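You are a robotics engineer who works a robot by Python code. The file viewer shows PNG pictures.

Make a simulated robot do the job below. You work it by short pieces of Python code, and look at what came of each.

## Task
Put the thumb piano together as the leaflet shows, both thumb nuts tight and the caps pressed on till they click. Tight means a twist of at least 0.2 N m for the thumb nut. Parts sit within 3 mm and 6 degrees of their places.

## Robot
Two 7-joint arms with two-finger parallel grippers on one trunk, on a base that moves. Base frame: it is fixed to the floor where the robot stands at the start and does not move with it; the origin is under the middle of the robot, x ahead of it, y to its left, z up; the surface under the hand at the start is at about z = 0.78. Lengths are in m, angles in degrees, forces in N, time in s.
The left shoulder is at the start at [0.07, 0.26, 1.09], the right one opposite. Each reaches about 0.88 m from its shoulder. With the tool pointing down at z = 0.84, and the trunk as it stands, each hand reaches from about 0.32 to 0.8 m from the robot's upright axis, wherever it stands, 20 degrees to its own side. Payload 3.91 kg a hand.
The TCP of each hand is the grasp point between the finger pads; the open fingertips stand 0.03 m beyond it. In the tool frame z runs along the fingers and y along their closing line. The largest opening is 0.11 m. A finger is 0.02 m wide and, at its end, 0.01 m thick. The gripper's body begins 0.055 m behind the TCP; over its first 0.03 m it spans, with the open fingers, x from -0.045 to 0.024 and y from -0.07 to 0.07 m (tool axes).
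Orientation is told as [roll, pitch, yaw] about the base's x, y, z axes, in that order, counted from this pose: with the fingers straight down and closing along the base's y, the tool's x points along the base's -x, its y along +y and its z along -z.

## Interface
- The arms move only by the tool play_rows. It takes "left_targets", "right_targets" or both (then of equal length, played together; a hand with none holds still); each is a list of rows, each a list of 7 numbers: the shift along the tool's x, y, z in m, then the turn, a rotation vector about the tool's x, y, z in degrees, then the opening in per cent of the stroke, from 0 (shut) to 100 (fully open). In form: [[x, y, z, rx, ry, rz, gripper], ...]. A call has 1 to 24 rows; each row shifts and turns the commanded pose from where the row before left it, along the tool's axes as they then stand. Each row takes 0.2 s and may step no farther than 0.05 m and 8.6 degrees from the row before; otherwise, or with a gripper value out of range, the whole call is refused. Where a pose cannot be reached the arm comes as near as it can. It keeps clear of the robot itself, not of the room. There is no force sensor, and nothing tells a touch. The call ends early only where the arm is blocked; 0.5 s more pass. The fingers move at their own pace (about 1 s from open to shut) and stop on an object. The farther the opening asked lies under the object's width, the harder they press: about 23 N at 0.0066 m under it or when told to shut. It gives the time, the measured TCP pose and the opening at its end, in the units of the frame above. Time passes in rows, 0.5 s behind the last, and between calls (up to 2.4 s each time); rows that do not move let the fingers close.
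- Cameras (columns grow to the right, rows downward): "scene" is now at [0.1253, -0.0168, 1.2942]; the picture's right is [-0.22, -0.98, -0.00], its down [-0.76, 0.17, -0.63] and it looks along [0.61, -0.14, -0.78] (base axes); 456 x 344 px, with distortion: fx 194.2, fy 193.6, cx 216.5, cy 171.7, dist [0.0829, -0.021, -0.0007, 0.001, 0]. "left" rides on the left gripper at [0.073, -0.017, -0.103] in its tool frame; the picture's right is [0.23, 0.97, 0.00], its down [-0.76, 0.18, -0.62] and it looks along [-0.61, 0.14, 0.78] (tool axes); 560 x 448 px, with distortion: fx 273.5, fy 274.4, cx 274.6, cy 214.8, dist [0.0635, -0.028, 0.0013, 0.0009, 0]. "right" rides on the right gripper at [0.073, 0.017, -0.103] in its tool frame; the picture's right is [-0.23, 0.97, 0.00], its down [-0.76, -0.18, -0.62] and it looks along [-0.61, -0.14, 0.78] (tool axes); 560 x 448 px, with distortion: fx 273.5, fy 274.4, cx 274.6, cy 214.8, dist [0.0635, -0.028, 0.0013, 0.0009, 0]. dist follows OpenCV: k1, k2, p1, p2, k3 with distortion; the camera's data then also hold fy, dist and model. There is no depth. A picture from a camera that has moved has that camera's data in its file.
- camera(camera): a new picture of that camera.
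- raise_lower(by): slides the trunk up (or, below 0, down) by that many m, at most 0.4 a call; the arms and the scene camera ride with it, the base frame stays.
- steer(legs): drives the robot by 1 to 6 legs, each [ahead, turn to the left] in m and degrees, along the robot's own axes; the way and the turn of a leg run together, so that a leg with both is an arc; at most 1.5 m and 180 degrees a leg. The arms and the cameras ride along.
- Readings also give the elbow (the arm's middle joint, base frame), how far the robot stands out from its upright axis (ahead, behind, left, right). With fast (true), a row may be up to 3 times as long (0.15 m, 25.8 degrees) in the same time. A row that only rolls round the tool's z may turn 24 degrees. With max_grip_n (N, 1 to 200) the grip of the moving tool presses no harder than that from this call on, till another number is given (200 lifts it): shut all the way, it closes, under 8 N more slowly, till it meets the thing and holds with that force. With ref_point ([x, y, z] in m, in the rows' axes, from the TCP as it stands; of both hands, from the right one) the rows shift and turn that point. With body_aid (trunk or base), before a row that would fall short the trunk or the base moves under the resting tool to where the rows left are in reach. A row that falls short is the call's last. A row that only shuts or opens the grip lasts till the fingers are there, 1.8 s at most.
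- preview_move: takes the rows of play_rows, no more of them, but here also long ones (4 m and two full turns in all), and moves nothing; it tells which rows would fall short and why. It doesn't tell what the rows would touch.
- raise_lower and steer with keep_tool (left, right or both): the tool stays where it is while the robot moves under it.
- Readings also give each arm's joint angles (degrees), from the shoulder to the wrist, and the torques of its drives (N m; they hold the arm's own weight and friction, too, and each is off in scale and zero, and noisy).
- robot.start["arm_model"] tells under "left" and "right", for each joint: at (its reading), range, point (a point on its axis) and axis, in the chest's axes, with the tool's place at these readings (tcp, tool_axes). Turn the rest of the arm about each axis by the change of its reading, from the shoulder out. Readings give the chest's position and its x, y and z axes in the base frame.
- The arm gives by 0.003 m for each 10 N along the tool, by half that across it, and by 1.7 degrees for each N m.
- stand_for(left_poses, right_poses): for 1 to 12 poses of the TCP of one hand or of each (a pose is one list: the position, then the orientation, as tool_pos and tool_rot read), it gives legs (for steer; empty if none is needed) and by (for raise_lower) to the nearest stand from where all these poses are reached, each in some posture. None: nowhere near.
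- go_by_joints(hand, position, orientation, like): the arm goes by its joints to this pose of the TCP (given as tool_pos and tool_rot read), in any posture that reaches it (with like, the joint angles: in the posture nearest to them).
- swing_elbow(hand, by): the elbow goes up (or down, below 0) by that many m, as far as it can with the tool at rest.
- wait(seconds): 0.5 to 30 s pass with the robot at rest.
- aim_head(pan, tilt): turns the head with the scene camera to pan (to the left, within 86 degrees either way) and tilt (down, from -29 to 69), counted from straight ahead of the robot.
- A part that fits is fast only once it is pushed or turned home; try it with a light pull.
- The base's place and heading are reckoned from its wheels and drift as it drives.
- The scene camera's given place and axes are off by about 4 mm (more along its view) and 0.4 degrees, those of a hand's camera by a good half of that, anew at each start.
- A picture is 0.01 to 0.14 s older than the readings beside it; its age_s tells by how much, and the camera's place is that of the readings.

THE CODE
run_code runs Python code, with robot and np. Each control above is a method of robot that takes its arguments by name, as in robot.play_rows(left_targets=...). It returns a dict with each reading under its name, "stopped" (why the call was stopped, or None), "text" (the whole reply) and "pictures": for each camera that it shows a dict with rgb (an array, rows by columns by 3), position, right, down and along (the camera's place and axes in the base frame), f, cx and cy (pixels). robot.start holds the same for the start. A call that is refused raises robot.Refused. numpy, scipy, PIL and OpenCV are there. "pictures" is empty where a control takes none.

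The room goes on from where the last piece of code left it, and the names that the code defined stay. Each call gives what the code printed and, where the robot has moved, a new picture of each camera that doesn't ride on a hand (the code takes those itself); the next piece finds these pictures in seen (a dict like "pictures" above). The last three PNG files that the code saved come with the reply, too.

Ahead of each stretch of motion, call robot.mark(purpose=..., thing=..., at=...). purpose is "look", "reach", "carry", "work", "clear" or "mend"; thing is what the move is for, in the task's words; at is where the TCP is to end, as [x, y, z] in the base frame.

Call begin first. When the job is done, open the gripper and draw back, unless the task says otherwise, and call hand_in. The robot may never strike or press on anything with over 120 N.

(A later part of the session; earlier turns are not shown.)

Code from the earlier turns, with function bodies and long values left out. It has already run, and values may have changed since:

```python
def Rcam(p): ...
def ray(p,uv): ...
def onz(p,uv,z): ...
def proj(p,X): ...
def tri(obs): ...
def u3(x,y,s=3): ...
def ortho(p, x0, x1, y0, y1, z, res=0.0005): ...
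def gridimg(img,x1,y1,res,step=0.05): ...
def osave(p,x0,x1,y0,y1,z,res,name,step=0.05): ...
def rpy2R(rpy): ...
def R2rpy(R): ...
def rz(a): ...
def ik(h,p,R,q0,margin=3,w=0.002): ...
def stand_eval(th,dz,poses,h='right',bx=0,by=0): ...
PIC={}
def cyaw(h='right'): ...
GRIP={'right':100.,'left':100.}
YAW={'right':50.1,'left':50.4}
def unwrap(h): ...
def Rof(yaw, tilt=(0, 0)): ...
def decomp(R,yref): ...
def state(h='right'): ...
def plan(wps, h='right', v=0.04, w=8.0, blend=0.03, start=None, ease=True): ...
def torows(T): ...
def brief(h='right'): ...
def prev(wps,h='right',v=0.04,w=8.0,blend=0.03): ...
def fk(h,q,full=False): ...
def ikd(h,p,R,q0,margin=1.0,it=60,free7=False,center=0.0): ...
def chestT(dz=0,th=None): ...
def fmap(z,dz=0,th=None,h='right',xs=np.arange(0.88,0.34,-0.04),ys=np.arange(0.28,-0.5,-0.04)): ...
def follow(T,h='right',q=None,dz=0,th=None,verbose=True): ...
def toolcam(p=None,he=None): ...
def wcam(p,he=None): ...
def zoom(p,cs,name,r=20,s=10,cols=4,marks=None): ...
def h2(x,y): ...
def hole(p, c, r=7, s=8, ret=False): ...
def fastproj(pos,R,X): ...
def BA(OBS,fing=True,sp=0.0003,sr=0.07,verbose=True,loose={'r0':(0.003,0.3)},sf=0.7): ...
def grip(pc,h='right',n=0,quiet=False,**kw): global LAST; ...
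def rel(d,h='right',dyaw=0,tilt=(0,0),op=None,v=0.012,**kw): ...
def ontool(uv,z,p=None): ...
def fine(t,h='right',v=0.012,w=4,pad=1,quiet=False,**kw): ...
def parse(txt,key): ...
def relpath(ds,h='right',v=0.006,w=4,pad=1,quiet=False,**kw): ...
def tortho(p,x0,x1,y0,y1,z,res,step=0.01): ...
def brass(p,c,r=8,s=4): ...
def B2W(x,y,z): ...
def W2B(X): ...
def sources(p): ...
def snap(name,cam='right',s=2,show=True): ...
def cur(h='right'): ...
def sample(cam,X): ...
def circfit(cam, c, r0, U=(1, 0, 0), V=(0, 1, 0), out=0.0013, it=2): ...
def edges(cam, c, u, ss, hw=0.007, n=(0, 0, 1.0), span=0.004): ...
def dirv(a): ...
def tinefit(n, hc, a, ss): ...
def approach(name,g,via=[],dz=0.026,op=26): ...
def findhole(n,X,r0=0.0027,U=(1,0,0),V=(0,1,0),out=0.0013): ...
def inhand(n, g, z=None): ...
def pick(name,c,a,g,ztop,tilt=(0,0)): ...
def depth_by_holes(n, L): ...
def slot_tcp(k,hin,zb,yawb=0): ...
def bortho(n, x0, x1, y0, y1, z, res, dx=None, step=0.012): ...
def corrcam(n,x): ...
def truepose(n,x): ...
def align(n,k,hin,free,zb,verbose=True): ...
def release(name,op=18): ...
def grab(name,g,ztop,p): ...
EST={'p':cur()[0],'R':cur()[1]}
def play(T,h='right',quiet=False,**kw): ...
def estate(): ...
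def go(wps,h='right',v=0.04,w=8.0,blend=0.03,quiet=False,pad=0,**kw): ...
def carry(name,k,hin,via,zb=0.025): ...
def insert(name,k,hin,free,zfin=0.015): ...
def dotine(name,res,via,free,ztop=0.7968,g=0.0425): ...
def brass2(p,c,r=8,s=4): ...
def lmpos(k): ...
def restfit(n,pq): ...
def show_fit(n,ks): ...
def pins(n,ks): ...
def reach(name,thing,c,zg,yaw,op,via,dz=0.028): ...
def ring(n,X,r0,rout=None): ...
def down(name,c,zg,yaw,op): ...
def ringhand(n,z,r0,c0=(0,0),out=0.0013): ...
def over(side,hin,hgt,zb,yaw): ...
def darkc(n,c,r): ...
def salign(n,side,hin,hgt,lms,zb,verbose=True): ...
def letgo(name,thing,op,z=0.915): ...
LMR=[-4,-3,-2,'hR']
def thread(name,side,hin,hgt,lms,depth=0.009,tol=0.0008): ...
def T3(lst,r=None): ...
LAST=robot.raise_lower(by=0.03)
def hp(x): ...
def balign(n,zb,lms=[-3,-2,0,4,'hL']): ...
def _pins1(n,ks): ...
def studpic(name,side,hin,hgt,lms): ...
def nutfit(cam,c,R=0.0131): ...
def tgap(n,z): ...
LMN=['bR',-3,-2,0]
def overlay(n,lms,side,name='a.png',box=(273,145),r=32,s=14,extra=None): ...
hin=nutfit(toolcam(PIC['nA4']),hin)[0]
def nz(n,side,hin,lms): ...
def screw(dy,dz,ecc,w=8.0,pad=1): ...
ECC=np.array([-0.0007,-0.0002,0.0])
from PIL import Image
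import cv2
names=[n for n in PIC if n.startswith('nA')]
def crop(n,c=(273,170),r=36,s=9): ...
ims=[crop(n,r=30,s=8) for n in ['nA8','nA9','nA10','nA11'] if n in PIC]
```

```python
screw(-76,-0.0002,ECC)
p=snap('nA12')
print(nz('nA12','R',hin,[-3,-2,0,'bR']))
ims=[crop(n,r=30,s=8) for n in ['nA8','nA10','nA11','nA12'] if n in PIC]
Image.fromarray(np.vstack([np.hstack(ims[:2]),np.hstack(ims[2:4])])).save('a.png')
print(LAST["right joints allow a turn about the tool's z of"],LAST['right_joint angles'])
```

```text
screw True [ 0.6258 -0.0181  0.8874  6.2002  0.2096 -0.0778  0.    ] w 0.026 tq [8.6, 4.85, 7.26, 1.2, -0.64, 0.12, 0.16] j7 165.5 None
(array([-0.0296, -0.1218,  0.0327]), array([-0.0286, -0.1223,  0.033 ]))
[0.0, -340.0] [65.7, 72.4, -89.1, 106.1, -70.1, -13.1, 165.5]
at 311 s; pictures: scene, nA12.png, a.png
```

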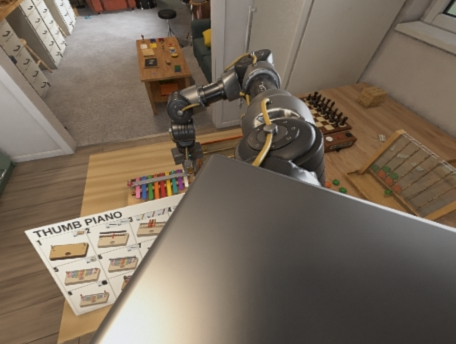

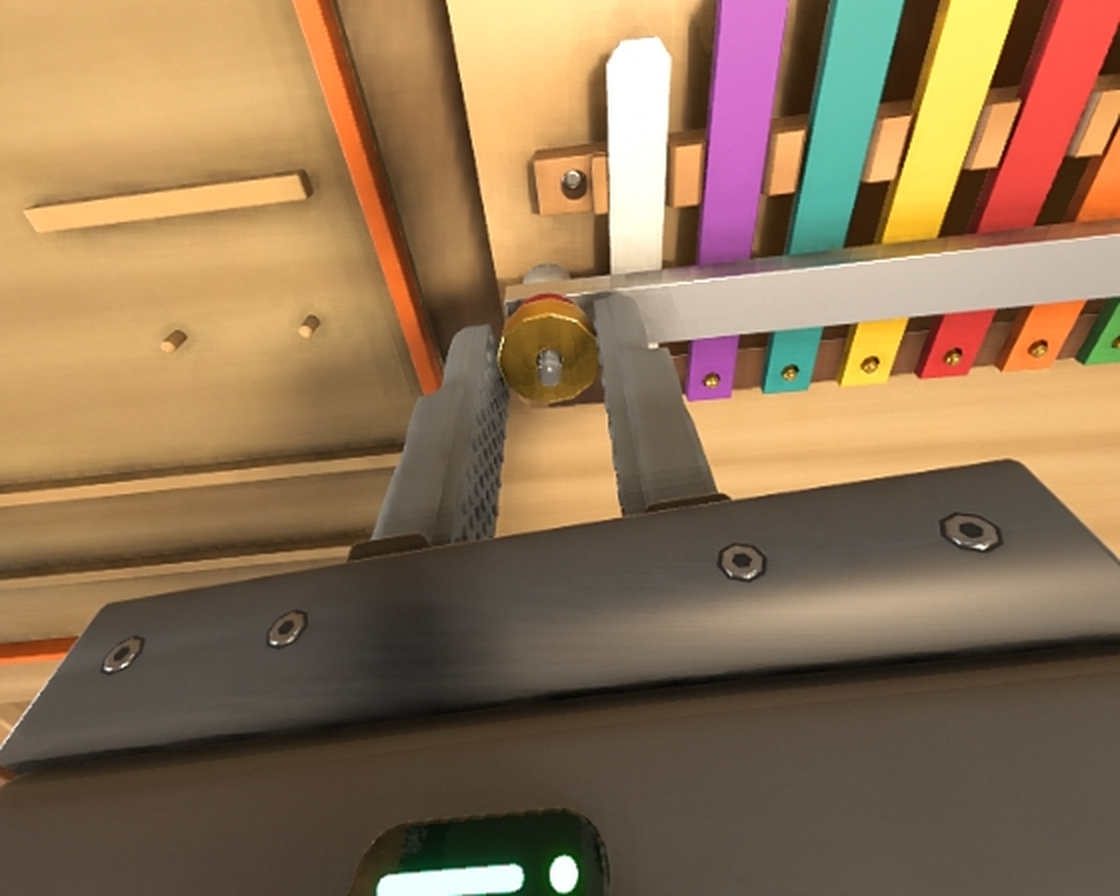

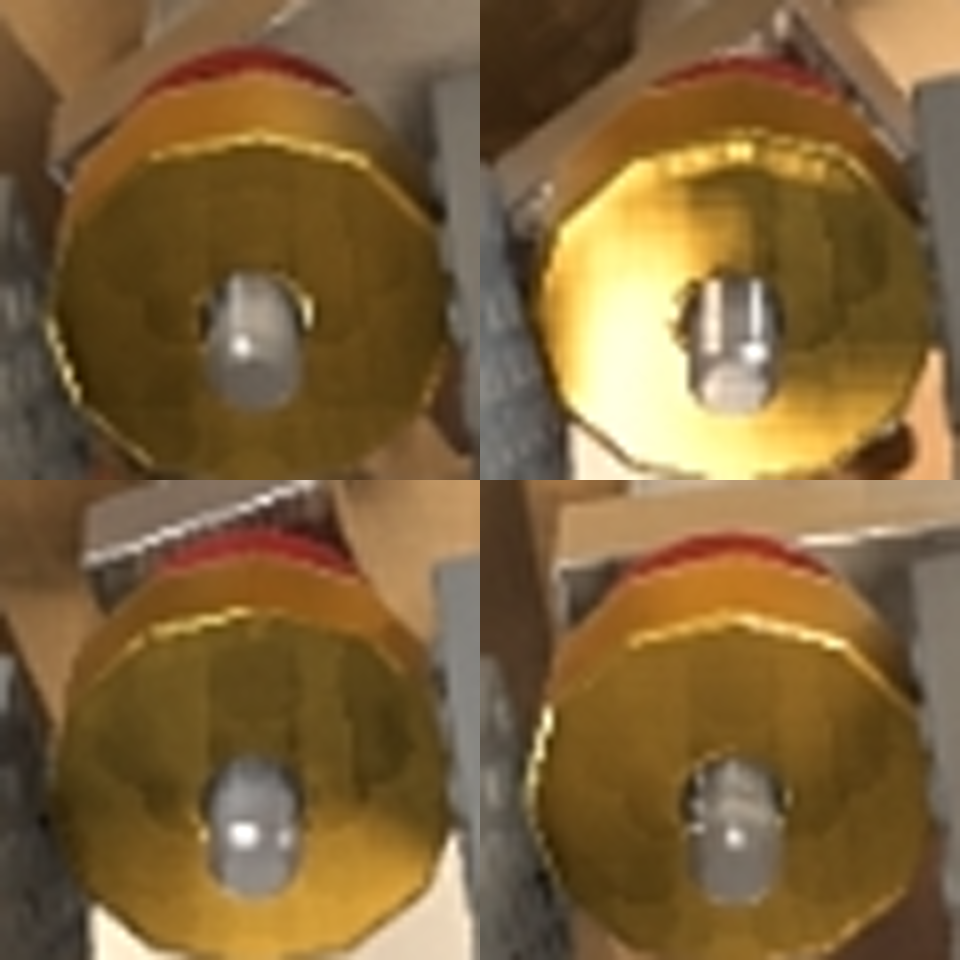

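```python
def rollback(ang,up,op=34.0):
    global LAST
    n=int(np.ceil((ang-14)/23.5));steps=[7.0]+[(ang-14)/n]*n+[7.0]
    rows=[[0,0,0,0,0,0,op],[0,0,-up,0,0,0,op]]+[[0,0,0,0,0,-a,op] for a in steps]
    LAST=robot.play_rows(right_targets=rows);GRIP['right']=op;YAW['right']+=ang
    p,R=cur();EST['p']=p.copy();EST['R']=R.copy()
    print('back',state().round(4),LAST['stopped'],LAST['right_joint angles'],LAST['right_gripper_width'])
robot.mark(purpose='work',thing='thumb nut',at=[0.626,-0.018,0.887])
rollback(330,0.0022)
p=snap('nA13')
cam=wcam('nA13')
```

```text
back [  0.6252  -0.0194   0.8866 336.0999  -0.1319  -0.0509  34.    ] None [80.7, 71.6, -109.1, 107.0, -64.0, -10.8, -162.2] 0.0369
at 315 s; pictures: scene, nA13.png
```

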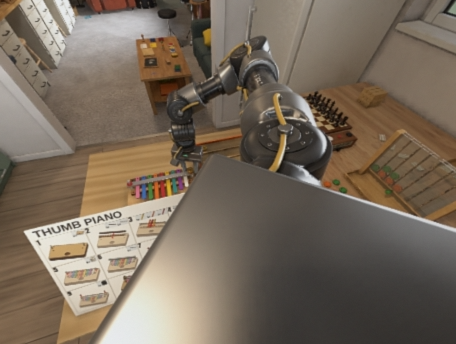

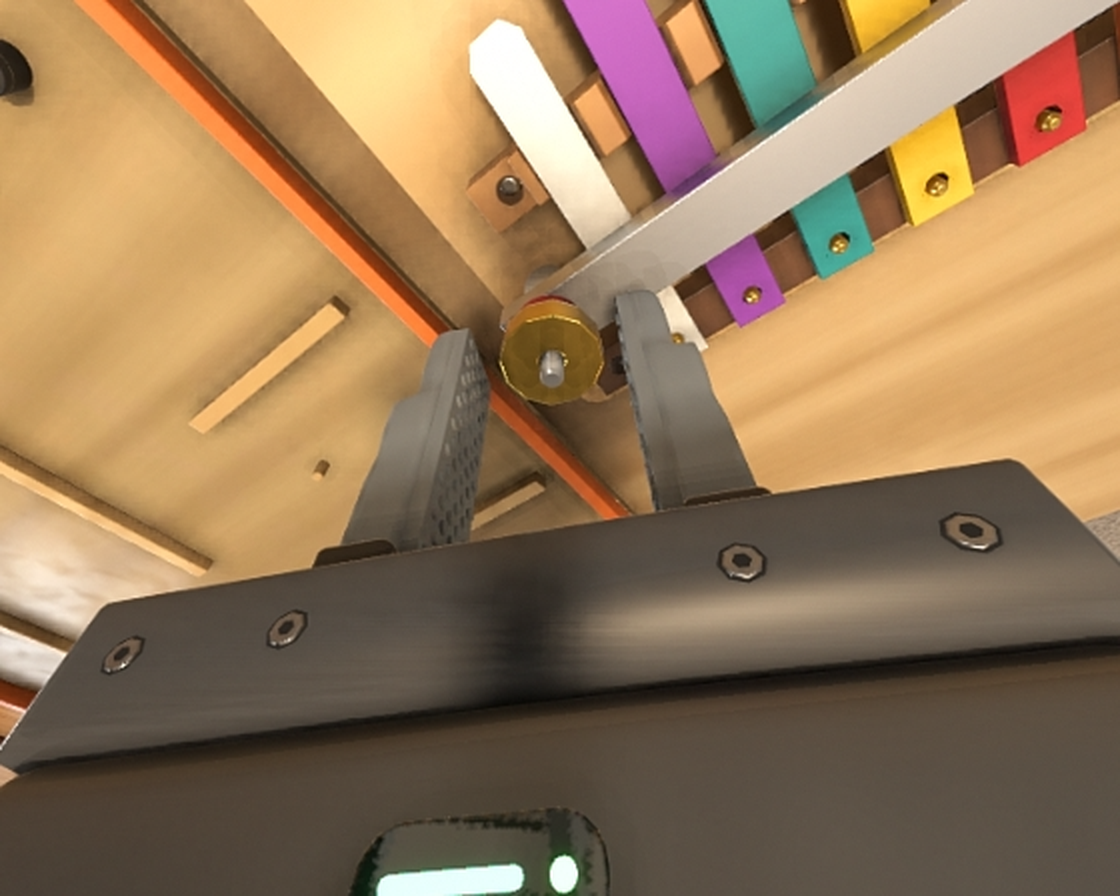

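```python
for n in ['nA8','nA12']:
    print(n,nutfit(toolcam(PIC[n]),hin))
b=nz('nA13','R',hin,LMN);print(b)
for z in (0.0225,0.023,0.0235,0.024): print(z,nutfit(toolcam(PIC['nA13']),np.r_[0,0.0003,z]))
ims=[crop(n,r=30,s=8) for n in ['nA12','nA13']]
Image.fromarray(np.hstack(ims)).save('a.png')
```

```text
nA8 (array([-0.0007, -0.0004,  0.0239]), np.float64(12.39), np.float64(28.9), np.float64(0.28))
nA12 (array([-0.0012, -0.0006,  0.0239]), np.float64(12.67), np.float64(29.7), np.float64(0.201))
(array([-0.0301, -0.1225,  0.0322]), array([-0.0294, -0.1233,  0.0316]))
0.0225 (array([-0.0005,  0.0003,  0.0225]), np.float64(12.28), np.float64(27.8), np.float64(0.145))
0.023 (array([-0.0008,  0.0002,  0.023 ]), np.float64(12.35), np.float64(28.2), np.float64(0.146))
0.0235 (array([-0.0011,  0.0002,  0.0235]), np.float64(12.42), np.float64(27.9), np.float64(0.152))
0.024 (array([-0.0014,  0.0001,  0.024 ]), np.float64(12.45), np.float64(28.6), np.float64(0.138))
at 315 s; pictures: a.png
```

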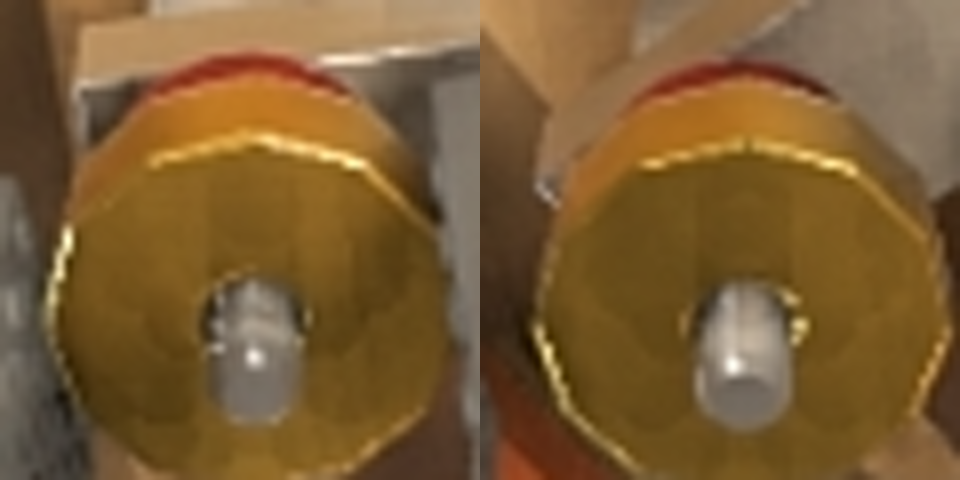

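```python
def tq7(n=1): return LAST['right_joint torques'][6]
def shut(dx,dy,N):
    global LAST
    rows=[[dx,dy,0,0,0,0,GRIP['right']],[0,0,0,0,0,0,0.0]]
    LAST=robot.play_rows(right_targets=rows,max_grip_n=N);GRIP['right']=0.0
    print('shut',state().round(4),LAST['right_gripper_width'],LAST['right_joint torques'])
robot.mark(purpose='work',thing='thumb nut',at=[0.626,-0.018,0.8855])
shut(0,0.0006,9)
screw(-110,-0.0016,ECC)
p=snap('nA14',show=False);print(nz('nA14','R',hin,LMR),nutfit(toolcam(p),np.r_[-0.0007,-0.0004,0.023]))
if tq7()<0.3:
    screw(-110,-0.0004,ECC)
    p=snap('nA15',show=False);print(nz('nA15','R',hin,LMR),nutfit(toolcam(p),np.r_[-0.0007,-0.0004,0.023]))
ims=[crop(n,r=30,s=8) for n in ['nA13','nA14','nA15'] if n in PIC]
Image.fromarray(np.hstack(ims)).save('a.png')
```

```text
shut [  0.6266  -0.0175   0.8866 336.2     -0.0915   0.0404   0.    ] 0.0257 [11.15, 0.62, 9.7, 0.76, -0.11, 0.27, 0.18]
screw True [  0.6263  -0.018    0.8867 225.7     -0.0698  -0.0716   0.    ] w 0.0257 tq [10.43, 1.98, 9.91, 1.43, 0.45, 0.14, 0.19] j7 -53.4 None
(array([-0.03  , -0.1215,  0.0318]), array([-0.0296, -0.1218,  0.0318])) (array([-0.001 , -0.0006,  0.023 ]), np.float64(12.73), np.float64(28.7), np.float64(0.259))
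screw True [  0.6272  -0.019    0.8862 115.6     -0.0902  -0.0432   0.    ] w 0.0254 tq [10.44, 4.35, 10.02, 0.42, -0.41, -0.72, 0.24] j7 56.5 None
(array([-0.0298, -0.1216,  0.0295]), array([-0.0284, -0.1216,  0.0309])) (array([-0.0011, -0.0006,  0.023 ]), np.float64(10.73), np.float64(4.9), np.float64(0.262))
at 323 s; pictures: scene, a.png
```

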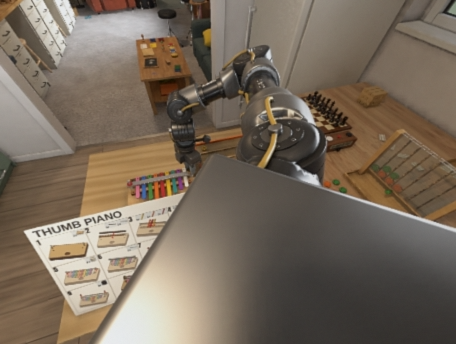

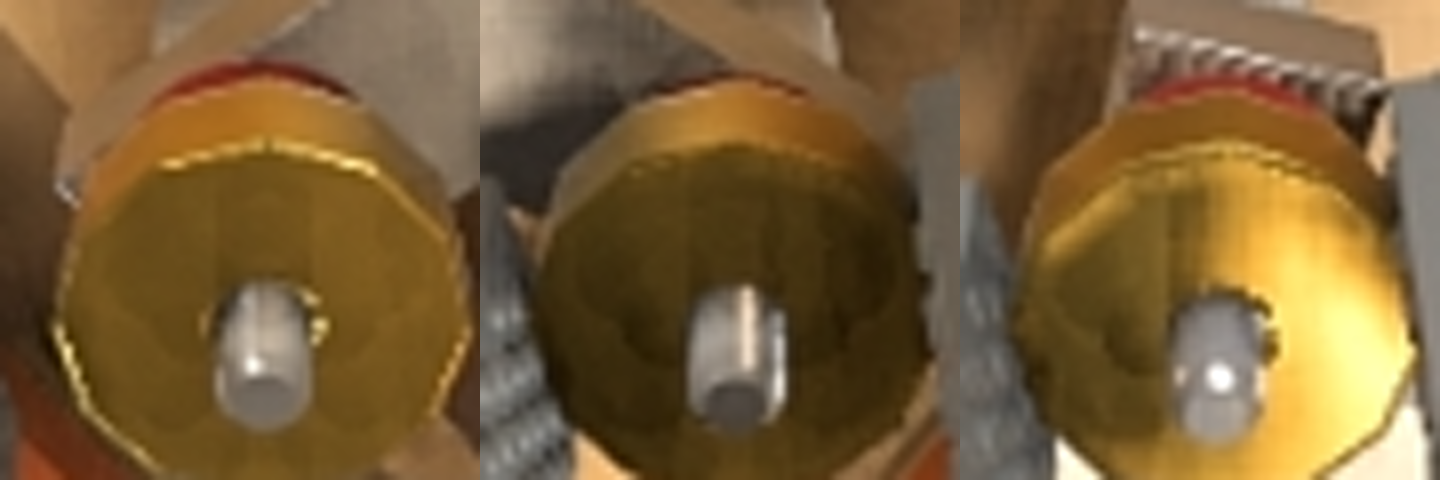

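```python
for n,l in [('nA8',LMN),('nA9',LMR),('nA10',LMR),('nA11',LMR),('nA13',LMN),('nA14',LMR),('nA15',LMR)]:
    x,e=restfit(n,pins(n,l));print(n,x.round(2),round(e,2))
Image.fromarray(cv2.resize(PIC['nA15']['rgb'],None,fx=2,fy=2,interpolation=cv2.INTER_CUBIC)).save('a.png')
```

```text
nA8 [-1.05  0.64  0.86 -0.31] 0.28
nA9 [-0.06  0.01 -0.27 -0.17] 0.06
nA10 [-0.39 -0.18 -0.16 -0.14] 0.12
nA11 [-0.13  0.54 -0.49 -0.14] 0.11
nA13 [-0.64  0.84  0.59 -0.31] 0.37
nA14 [-0.43  0.32 -0.06 -0.1 ] 0.27
nA15 [-1.4   0.08 -1.46 -0.1 ] 0.98
at 323 s; pictures: a.png
```

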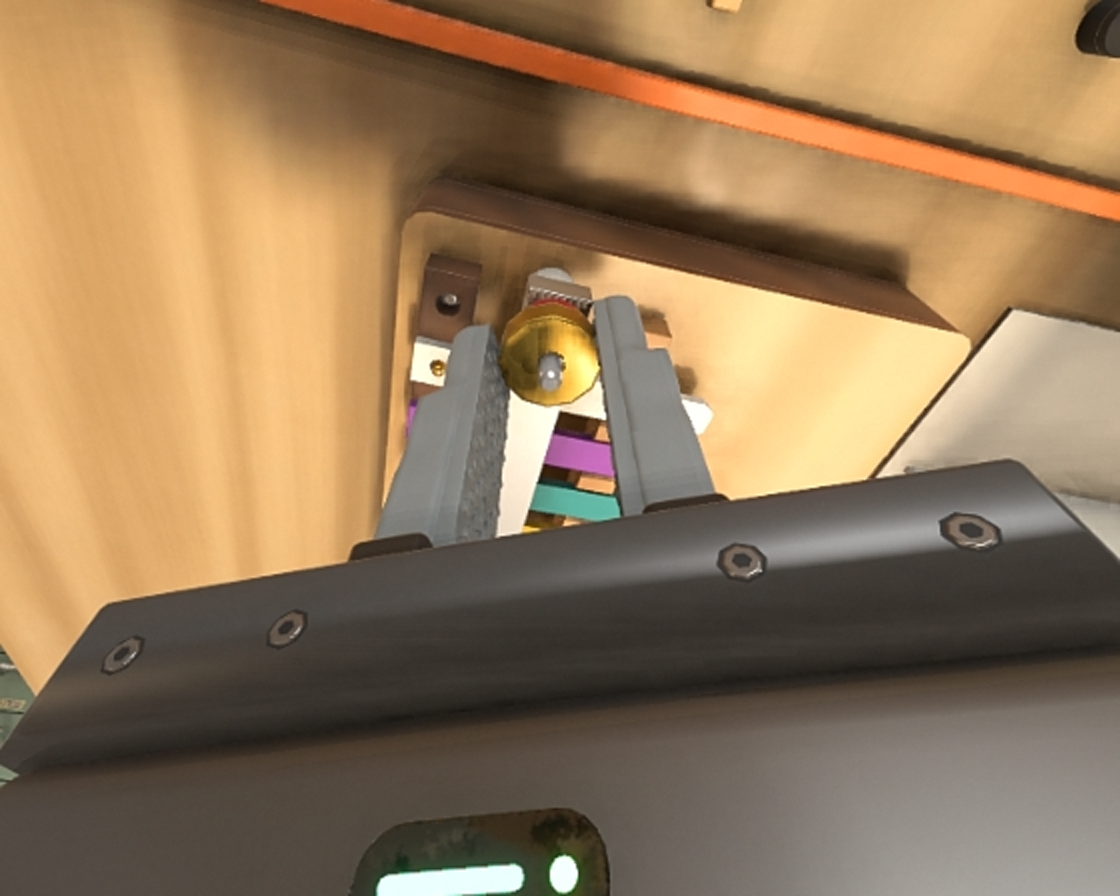

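```python
screw(-55,-0.0002,ECC)
if tq7()<0.3: screw(-54,-0.0002,ECC)
p=snap('nA16');print(nz('nA16','R',hin,[-3,-2,0,'bR']),nutfit(toolcam(p),np.r_[-0.0007,-0.0004,0.023]))
print(restfit('nA16',pins('nA16',[-3,-2,0,'bR'])),restfit('nA12',pins('nA12',[-3,-2,0,'bR'])))
ims=[crop(n,r=30,s=8) for n in ['nA12','nA16'] if n in PIC]
Image.fromarray(np.hstack(ims)).save('a.png')
```

```text
screw True [ 0.6262 -0.019   0.887  61.     -0.0875  0.0485  0.    ] w 0.0253 tq [10.68, 4.91, 9.78, 1.06, -0.28, -0.05, 0.05] j7 110.7 None
screw True [ 0.6262 -0.0185  0.8869  6.9999  0.0871  0.1114  0.    ] w 0.0253 tq [11.05, 5.09, 9.74, 2.02, -0.36, 0.04, 0.14] j7 164.7 None
(array([-0.0299, -0.1219,  0.0309]), array([-0.0291, -0.122 ,  0.0309])) (array([-0.001 , -0.0006,  0.023 ]), np.float64(12.36), np.float64(5.3), np.float64(0.186))
(array([-0.8265,  0.1936, -0.0297, -0.2558]), np.float64(0.24711216479500164)) (array([-0.9214,  0.5109, -0.282 , -0.2915]), np.float64(0.2665986670620412))
at 327 s; pictures: scene, nA16.png, a.png
```

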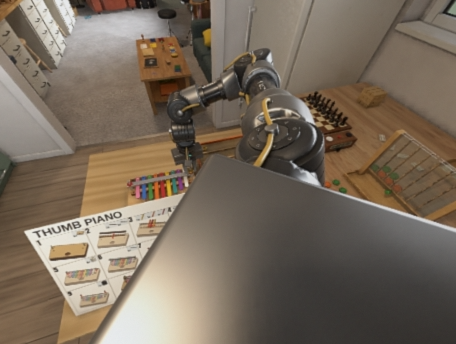

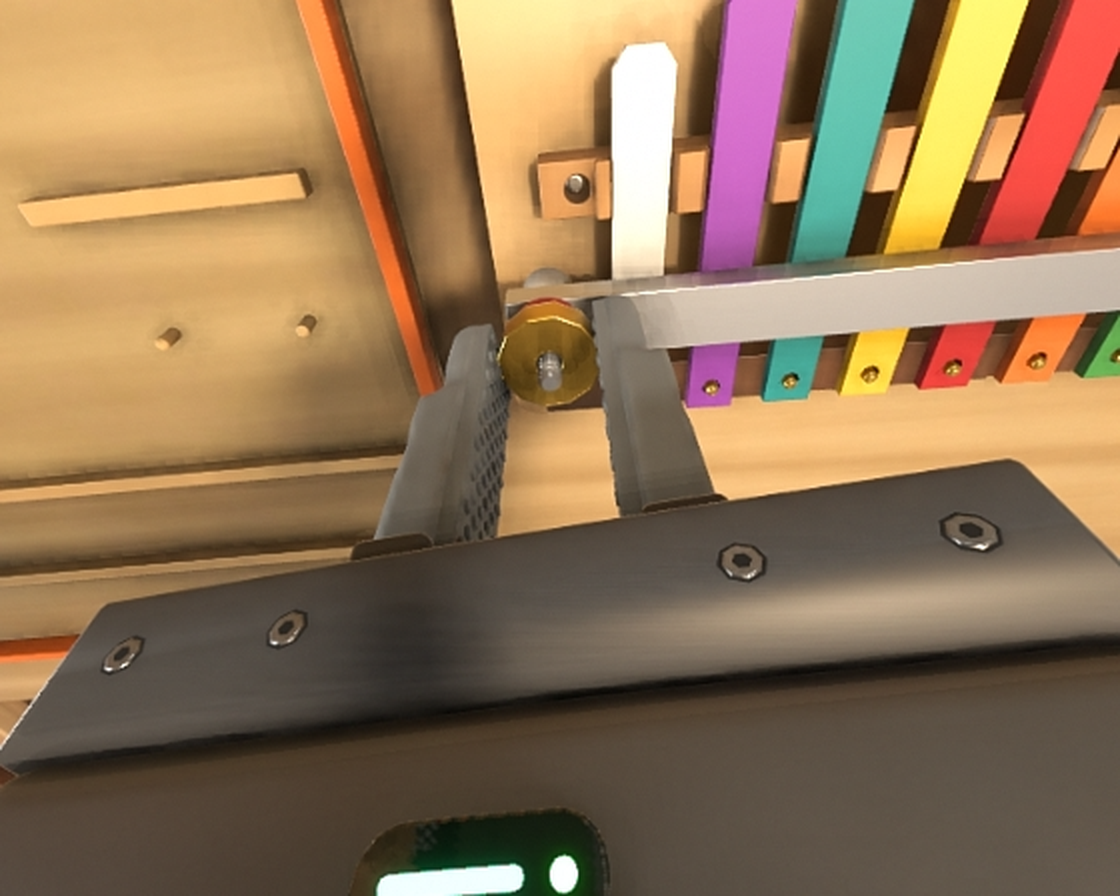

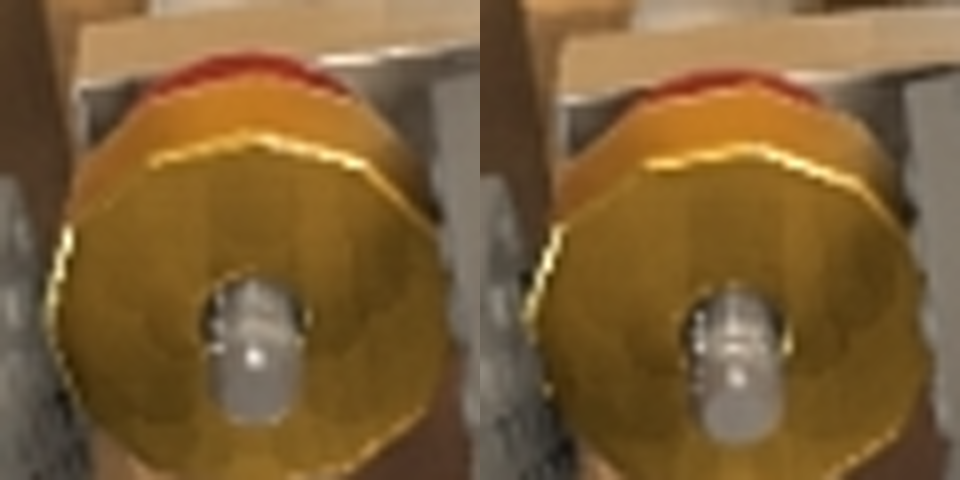

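```python
rollback(330,0.0012)
p=snap('nA17',show=False)
x,e=restfit('nA17',pins('nA17',LMN));tp,R=truepose('nA17',x);zt=(W2B(tp)[2]-0.0006)
print('tcp zb',zt,x,e)
f=nutfit(toolcam(p),np.r_[-0.0005,0,zt-0.0428]);print(f)
ims=[crop(n,r=30,s=8) for n in ['nA8','nA13','nA17'] if n in PIC]
Image.fromarray(np.hstack(ims)).save('a.png')
```

```text
back [  0.6264  -0.0185   0.8874 337.1001   0.0532  -0.131   34.    ] None [78.8, 71.7, -107.0, 106.8, -64.3, -11.2, -163.7] 0.0371
tcp zb 0.0658362663704664 [-0.7702  0.6602  0.3855 -0.2797] 0.41251579004788674
(array([-0.0005, -0.0003,  0.023 ]), np.float64(12.31), np.float64(2.5), np.float64(0.139))
at 331 s; pictures: scene, a.png
```

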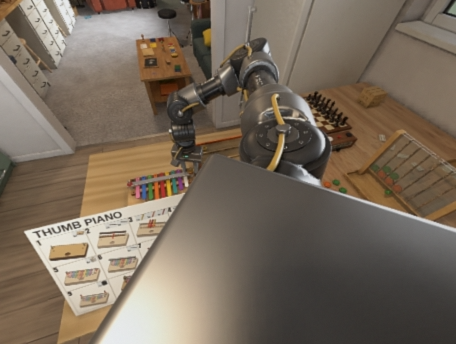

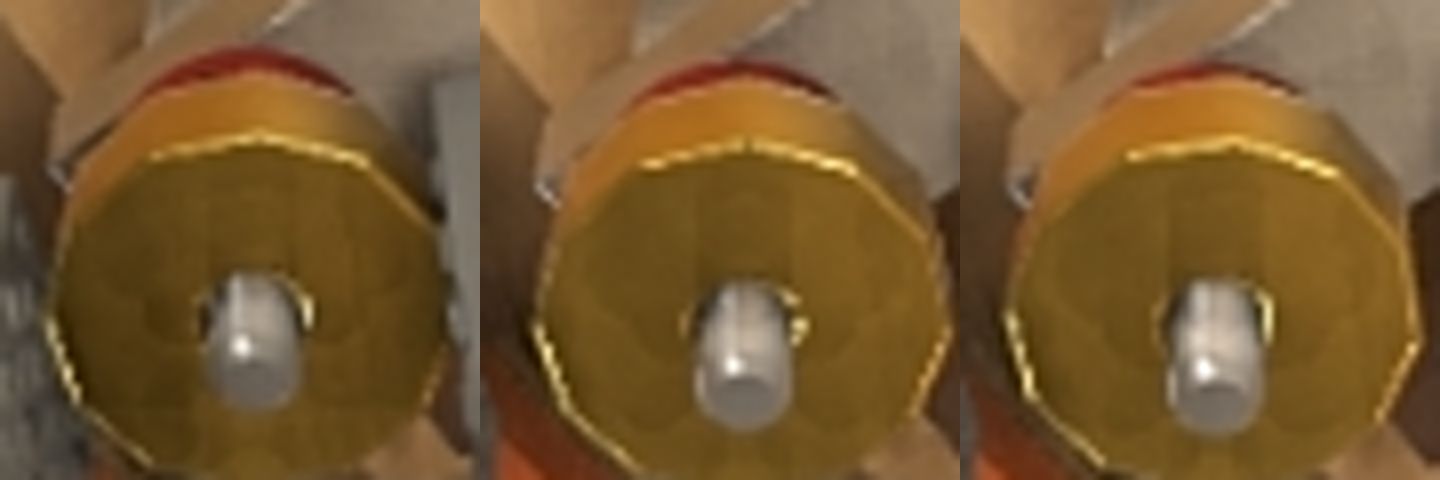

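```python
shut(0,0.0002,9)
def stroke(name,side,steps,dz0=-0.0012,lim=0.30):
    out=[]
    for i,a in enumerate(steps):
        screw(-a,(dz0 if i==0 else 0)-a/360*0.001,ECC)
        p=snap(name+str(i),show=False);f=nutfit(toolcam(p),np.r_[-0.0007,-0.0004,0.023]);print('   nut',f);out.append(name+str(i))
        if tq7()>lim: break
    ims=[crop(n,r=30,s=6) for n in out]
    while len(ims)%4: ims.append(np.zeros_like(ims[0]))
    Image.fromarray(np.vstack([np.hstack(ims[i:i+4]) for i in range(0,len(ims),4)])).save('a.png')
    Image.fromarray(cv2.resize(PIC[out[-1]]['rgb'],None,fx=2,fy=2,interpolation=cv2.INTER_CUBIC)).save('b.png')
    return out
stroke('nA18_','R',[88,80,80,80])
```

```text
shut [  0.6268  -0.0188   0.8865 337.1      0.0921  -0.0389   0.    ] 0.0258 [10.59, 2.34, 8.72, 1.38, -1.05, 0.08, 0.13]
screw True [  0.6261  -0.0176   0.8854 248.9      0.0933  -0.036    0.    ] w 0.0246 tq [10.22, 3.78, 8.71, 1.66, -0.19, 0.03, 0.18] j7 -76.6 None
   nut (array([-0.0009, -0.0007,  0.023 ]), np.float64(12.44), np.float64(23.6), np.float64(0.178))
screw True [  0.6263  -0.0178   0.8852 168.7      0.       0.       0.    ] w 0.0246 tq [11.02, 5.21, 10.55, 0.52, -0.13, -0.59, 0.26] j7 3.0 None
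   nut (array([-0.0013, -0.0011,  0.023 ]), np.float64(11.29), np.float64(21.4), np.float64(0.549))
screw True [ 0.6266 -0.0181  0.885  88.7002  0.2022  0.0954  0.    ] w 0.0247 tq [10.5, 5.86, 10.03, 1.57, -1.29, -0.17, 0.19] j7 82.9 None
   nut (array([-0.0004, -0.0003,  0.023 ]), np.float64(12.44), np.float64(24.1), np.float64(0.338))
screw True [ 0.6258 -0.0179  0.8843  8.8     0.0153 -0.0988  0.    ] w 0.0246 tq [10.27, 4.41, 10.07, 2.0, -0.37, 0.8, 0.16] j7 162.6 None
   nut (array([-0.0006, -0.0006,  0.023 ]), np.float64(12.28), np.float64(20.9), np.float64(0.255))
at 343 s; pictures: scene, a.png, b.png
```

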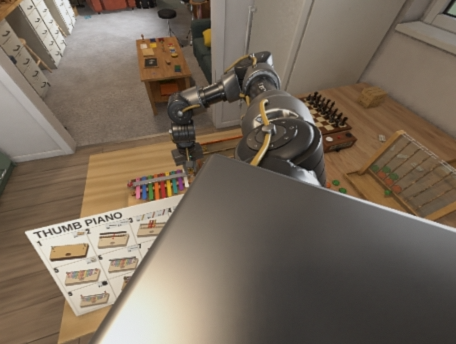

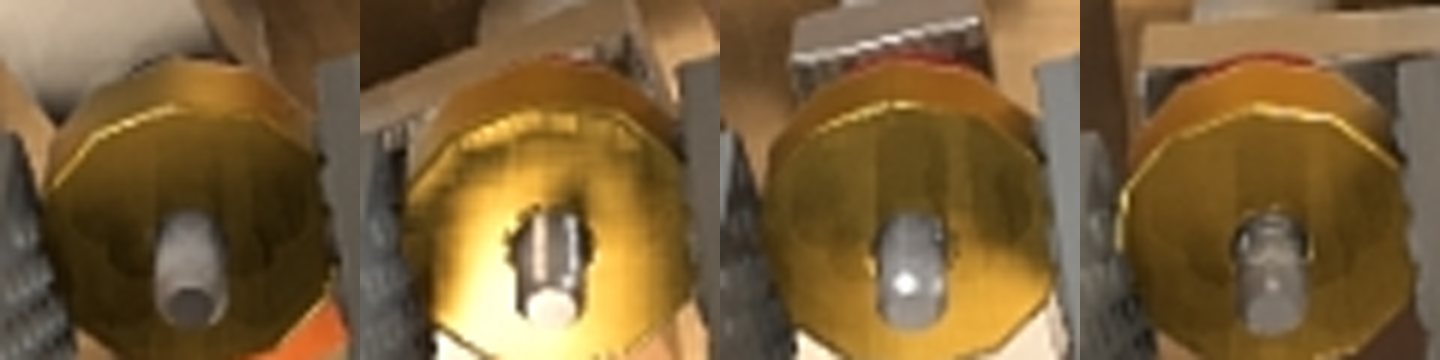

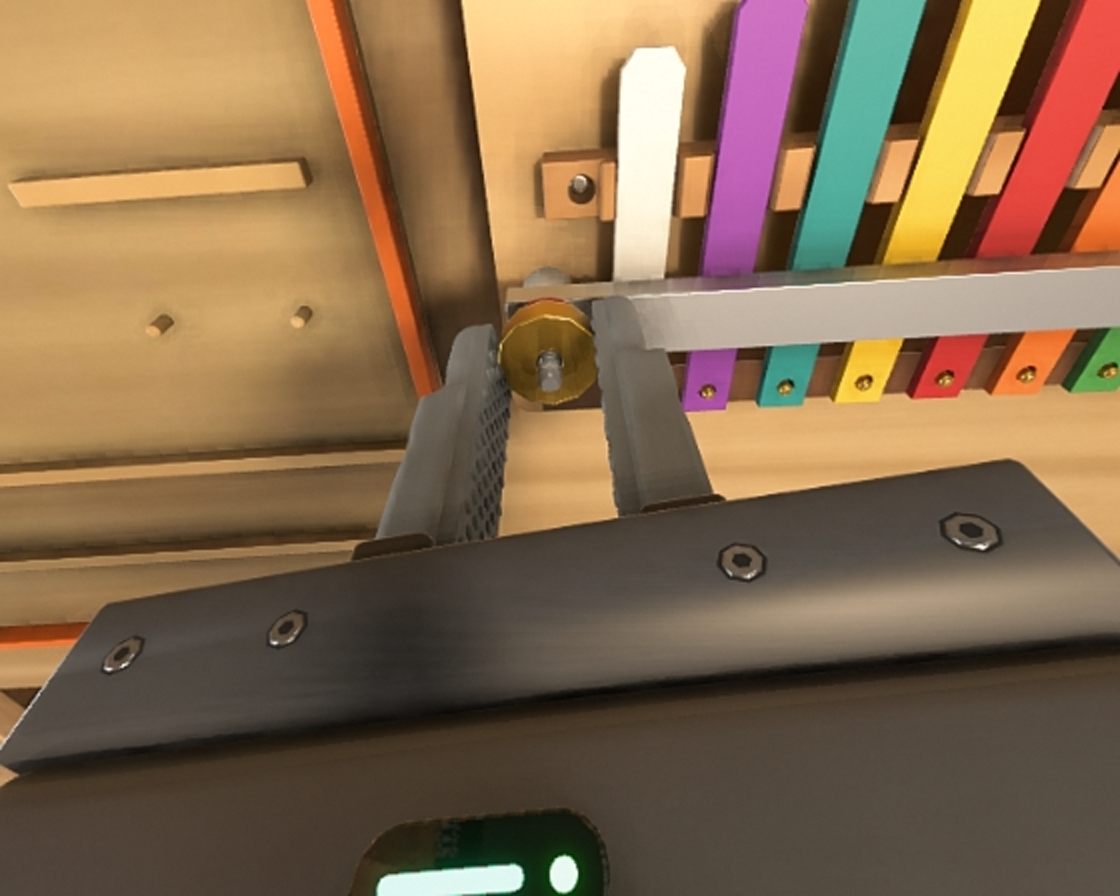

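```python
rollback(329,0.0012)
p=snap('nA19',show=False)
x,e=restfit('nA19',pins('nA19',LMN));tp,R=truepose('nA19',x);zt=(W2B(tp)[2]-0.0006)
print('tcp zb',zt,x,e)
f=nutfit(toolcam(p),np.r_[-0.0005,0,zt-0.0419]);print(f)
ims=[crop(n,r=30,s=8) for n in ['nA8','nA17','nA19'] if n in PIC]
Image.fromarray(np.hstack(ims)).save('a.png')
```

```text
back [  0.6273  -0.0174   0.8856 337.9      0.       0.      34.    ] None [77.5, 71.6, -105.9, 106.2, -64.1, -11.3, -165.0] 0.0374
tcp zb 0.06554084911391804 [-1.5489  0.5934 -0.0717 -0.3012] 0.3080816330890348
(array([-0.0004,  0.    ,  0.0236]), np.float64(12.29), np.float64(21.7), np.float64(0.179))
at 347 s; pictures: scene, a.png
```

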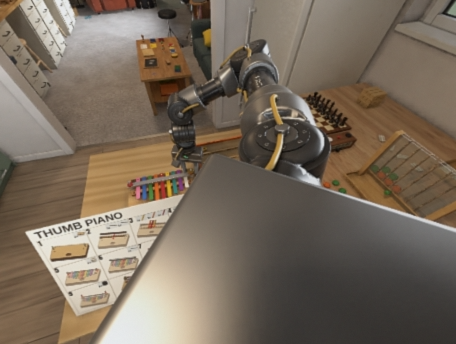

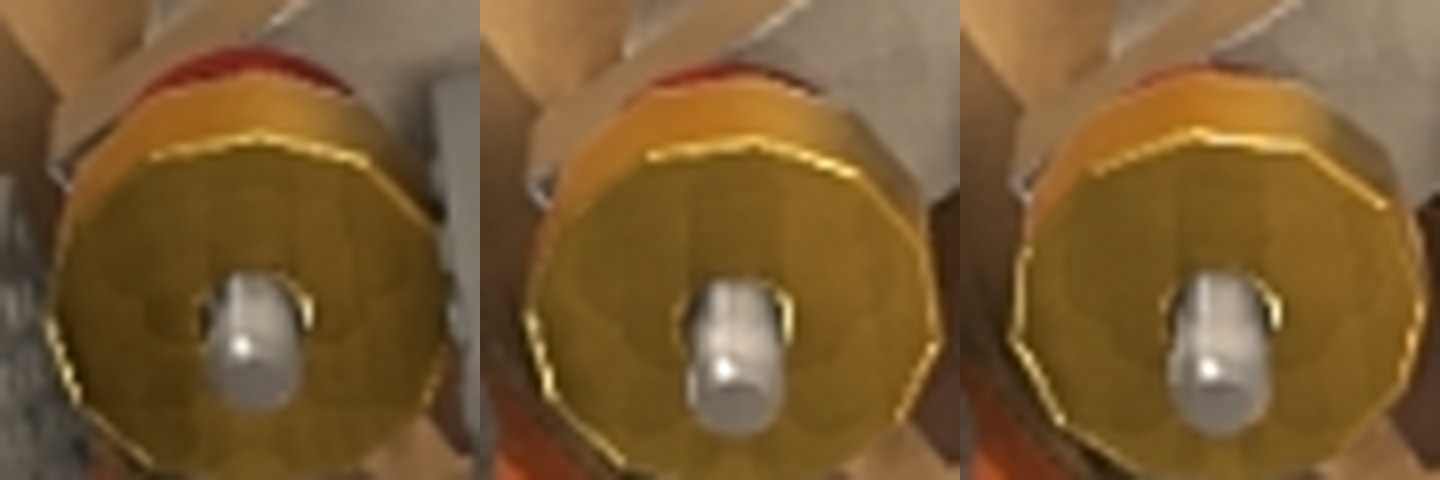

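```python
shut(0,0.0004,10)
def stroke(name,side,steps,dz0=-0.0012,lim=0.30):
    out=[]
    for i,a in enumerate(steps):
        screw(-a,(dz0 if i==0 else 0)-a/360*0.0011,ECC,pad=0)
        p=snap(name+str(i),show=False);f=nutfit(toolcam(p),np.r_[-0.0007,-0.0004,0.023]);print('   nut',f);out.append(name+str(i))
        if tq7()>lim: break
    ims=[crop(n,r=30,s=6) for n in out]
    while len(ims)%4: ims.append(np.zeros_like(ims[0]))
    Image.fromarray(np.vstack([np.hstack(ims[i:i+4]) for i in range(0,len(ims),4)])).save('a.png')
    Image.fromarray(cv2.resize(PIC[out[-1]]['rgb'],None,fx=2,fy=2,interpolation=cv2.INTER_CUBIC)).save('b.png')
    return out
stroke('nA20_','R',[32,32,32,32],lim=0.28)
```

```text
shut [  0.6274  -0.0171   0.8859 338.1      0.0373   0.0928   0.    ] 0.0262 [11.25, 2.26, 10.54, 1.39, -0.26, 0.0, 0.14]
screw True [  0.6274  -0.0171   0.8858 305.8002   0.1037   0.1981   0.    ] w 0.0261 tq [10.17, 2.93, 9.15, 0.86, -0.13, 0.08, 0.11] j7 -133.5 None
   nut (array([ 0.    , -0.0001,  0.023 ]), np.float64(12.27), np.float64(23.4), np.float64(0.181))
screw True [  0.6256  -0.0192   0.8862 273.5998  -0.2059   0.0872   0.    ] w 0.026 tq [11.47, 1.27, 10.07, 0.78, 0.78, -0.17, 0.15] j7 -100.5 None
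   nut (array([-0.0004, -0.0002,  0.023 ]), np.float64(12.21), np.float64(17.0), np.float64(0.154))
screw True [  0.627   -0.0169   0.8857 242.1003   0.3119  -0.052    0.    ] w 0.0245 tq [10.53, 4.04, 9.18, 1.6, -0.84, 0.2, 0.15] j7 -69.6 None
   nut (array([-0.0021, -0.0006,  0.023 ]), np.float64(12.43), np.float64(6.1), np.float64(0.334))
screw True [  0.6268  -0.0176   0.8844 209.8998   0.1235   0.1864   0.    ] w 0.0245 tq [12.16, 2.75, 9.67, 1.0, -0.39, -0.08, 0.1] j7 -37.8 None
   nut (array([-0.0001,  0.0002,  0.023 ]), np.float64(11.4), np.float64(0.6), np.float64(0.641))
at 355 s; pictures: scene, a.png, b.png
```

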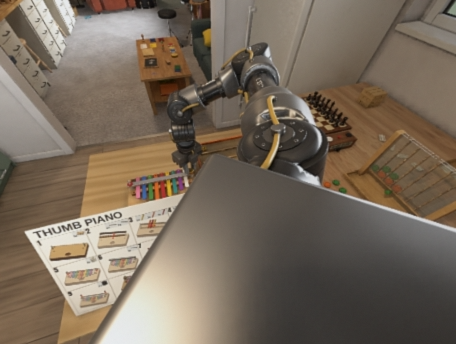

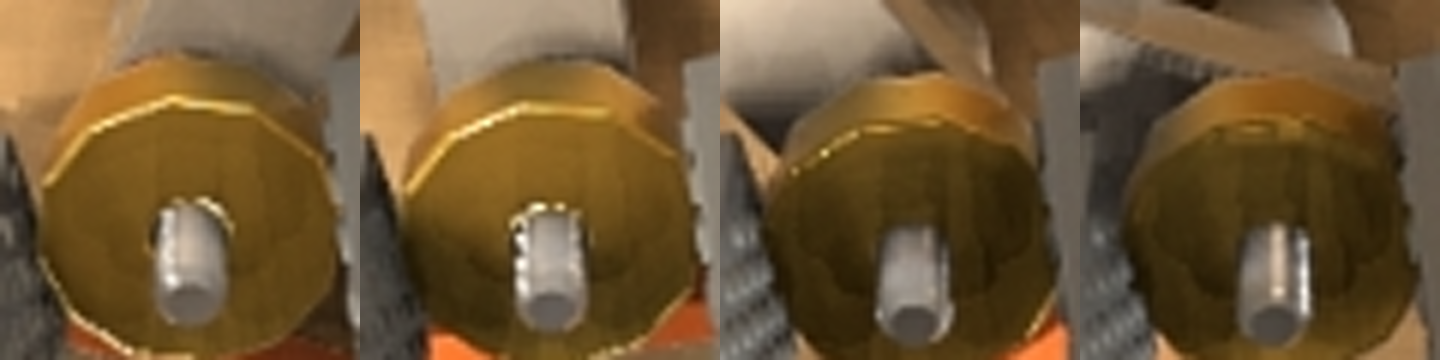

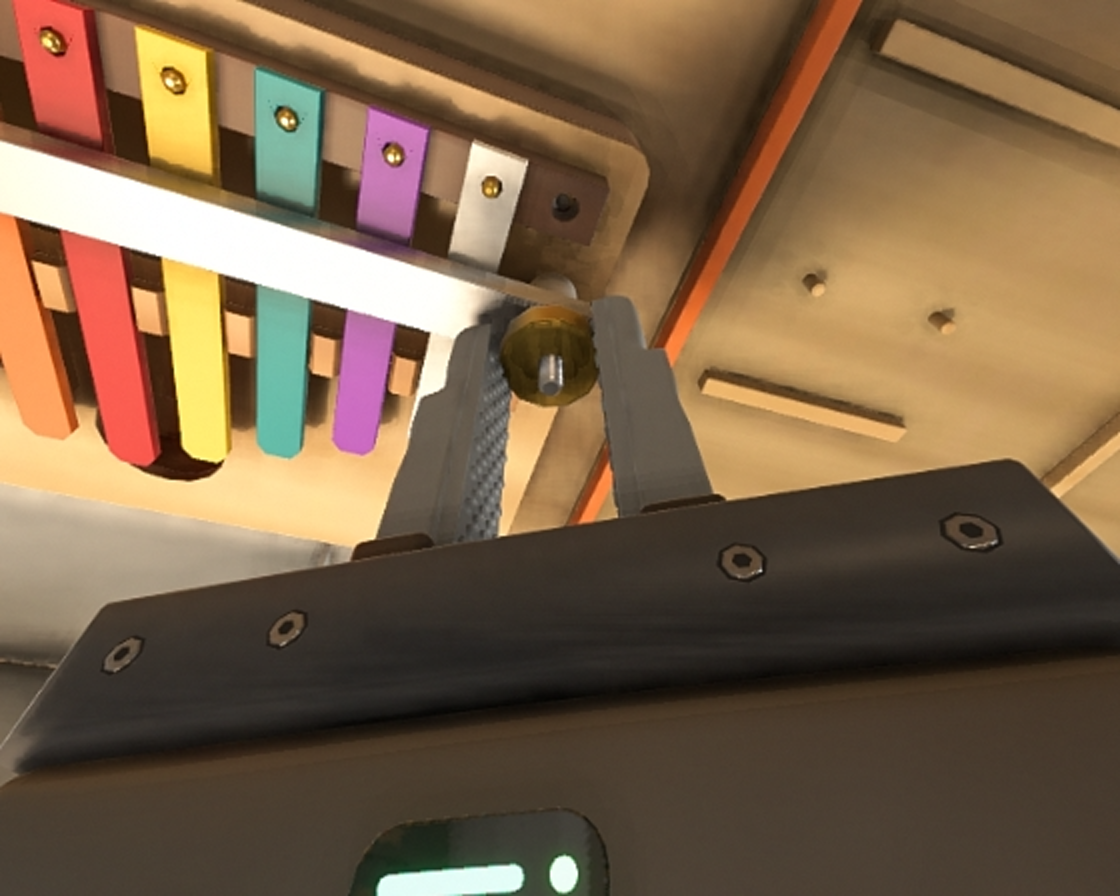

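```python
def nutortho(n,z=0.023,half=0.018,px=360,gain=1.0):
    cam=toolcam(PIC[n]);g=np.linspace(-half,half,px)
    X=np.stack([-g[:,None]+0*g[None,:],0*g[:,None]+g[None,:],np.full((px,px),z)],-1)
    im=sample(cam,X);im=255*(np.clip(im,0,255)/255)**gain
    return im.astype(np.uint8)
ns=['nA19','nA20_0','nA20_1','nA20_2','nA20_3','nA18_3']
ims=[nutortho(n,z,px=440,gain=0.6) for n,z in zip(ns,[0.0236,0.0235,0.0232,0.022,0.0215,0.023])]
Image.fromarray(np.vstack([np.hstack(ims[:3]),np.hstack(ims[3:])])).save('a.png')
for n in ['nA20_2','nA20_3']:
    x,e=restfit(n,pins(n,LMR));tp,R=truepose(n,x);print(n,x.round(2),e,W2B(tp))
```

```text
nA20_2 [-0.5   0.27 -0.38 -0.08] 0.09013724378650376 [-0.0289 -0.1203  0.0652]
nA20_3 [-0.12  0.59  0.14 -0.11] 0.2680333548130421 [-0.0283 -0.1207  0.0649]
at 355 s; pictures: a.png
```

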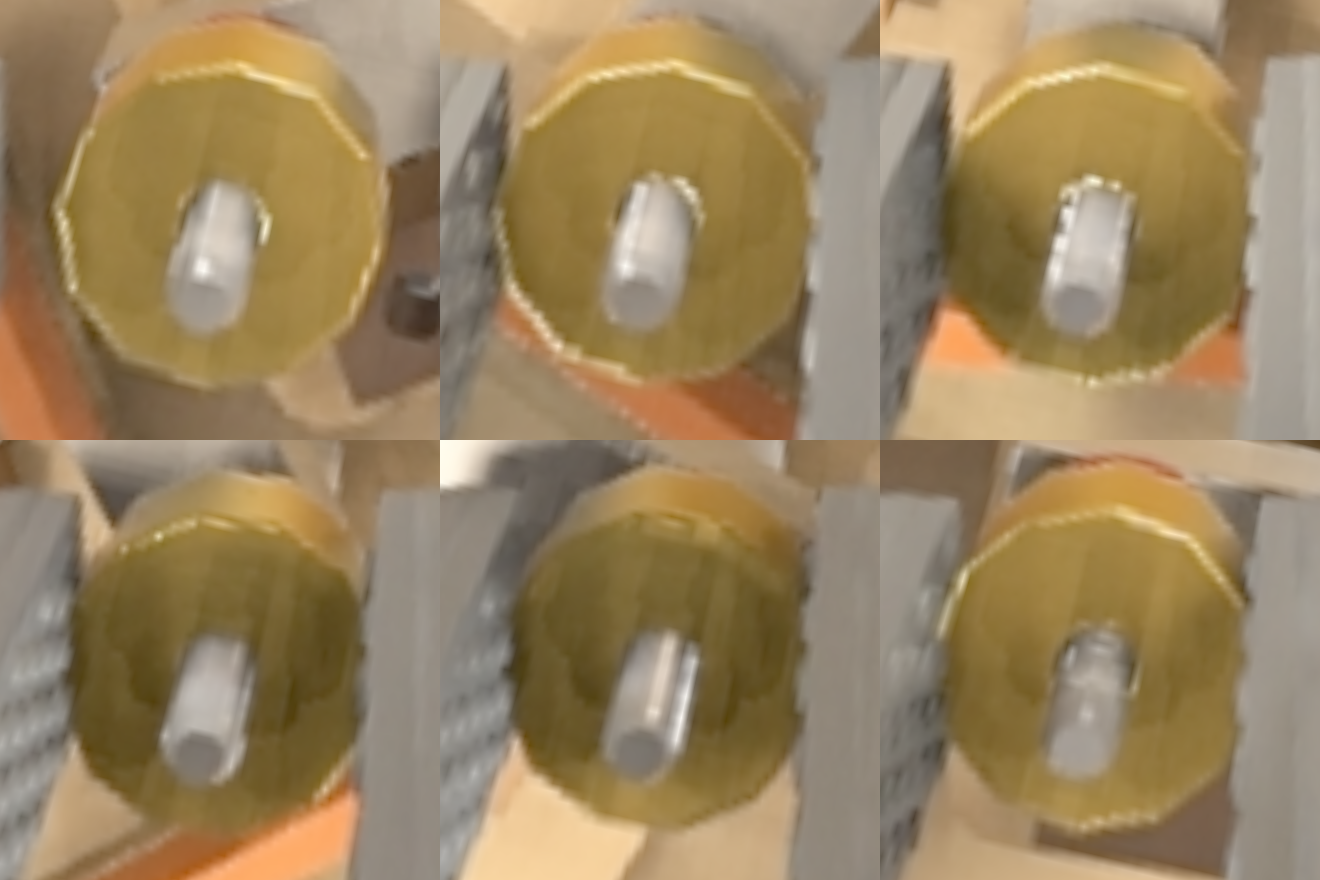

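```python
def stroke(name,side,steps,dz0=-0.0012,lim=0.30,wl=None):
    out=[]
    for i,a in enumerate(steps):
        w0=LAST['right_gripper_width']
        screw(-a,(dz0 if i==0 else 0)-a/360*0.0011,ECC,pad=0)
        p=snap(name+str(i),show=False);out.append(name+str(i))
        if tq7()>lim or LAST['right_gripper_width']>w0+0.0004: break
    ims=[nutortho(n,0.0215,px=360,gain=0.7) for n in out]
    while len(ims)%4: ims.append(np.zeros_like(ims[0]))
    Image.fromarray(np.vstack([np.hstack(ims[i:i+4]) for i in range(0,len(ims),4)])).save('a.png')
    Image.fromarray(cv2.resize(PIC[out[-1]]['rgb'],None,fx=2,fy=2,interpolation=cv2.INTER_CUBIC)).save('b.png')
    return out
stroke('nA21_','R',[32,32,32,32,32,32],dz0=-0.0005,lim=0.28)
```

```text
screw True [  0.6273  -0.0197   0.8857 177.7002   0.1958  -0.1079   0.    ] w 0.0245 tq [11.74, 3.84, 10.99, 1.48, 0.02, -0.1, 0.18] j7 -6.0 None
screw True [  0.6281  -0.0197   0.8846 146.1001   0.0272  -0.1388   0.    ] w 0.0245 tq [11.59, 2.68, 12.22, 2.66, 0.68, 0.4, 0.15] j7 25.5 None
screw True [  0.6263  -0.0201   0.8843 113.8002  -0.1426  -0.1722   0.    ] w 0.0245 tq [11.34, 2.12, 11.46, 2.54, 0.65, 0.65, 0.09] j7 58.3 None
screw True [ 0.626  -0.0199  0.8842 81.8003 -0.2265 -0.1694  0.    ] w 0.0246 tq [12.83, 3.69, 12.01, 1.32, 0.78, 0.02, 0.15] j7 90.0 None
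screw True [ 0.6276 -0.0184  0.8849 49.7999  0.0118 -0.1409  0.    ] w 0.0245 tq [11.89, 5.53, 10.76, 1.45, 0.2, 0.03, 0.11] j7 121.6 None
screw True [ 0.6262 -0.0192  0.8856 17.9003 -0.2518  0.1288  0.    ] w 0.0245 tq [11.4, 5.05, 9.79, 2.35, -0.21, 0.87, 0.12] j7 153.5 None
at 363 s; pictures: scene, a.png, b.png
```

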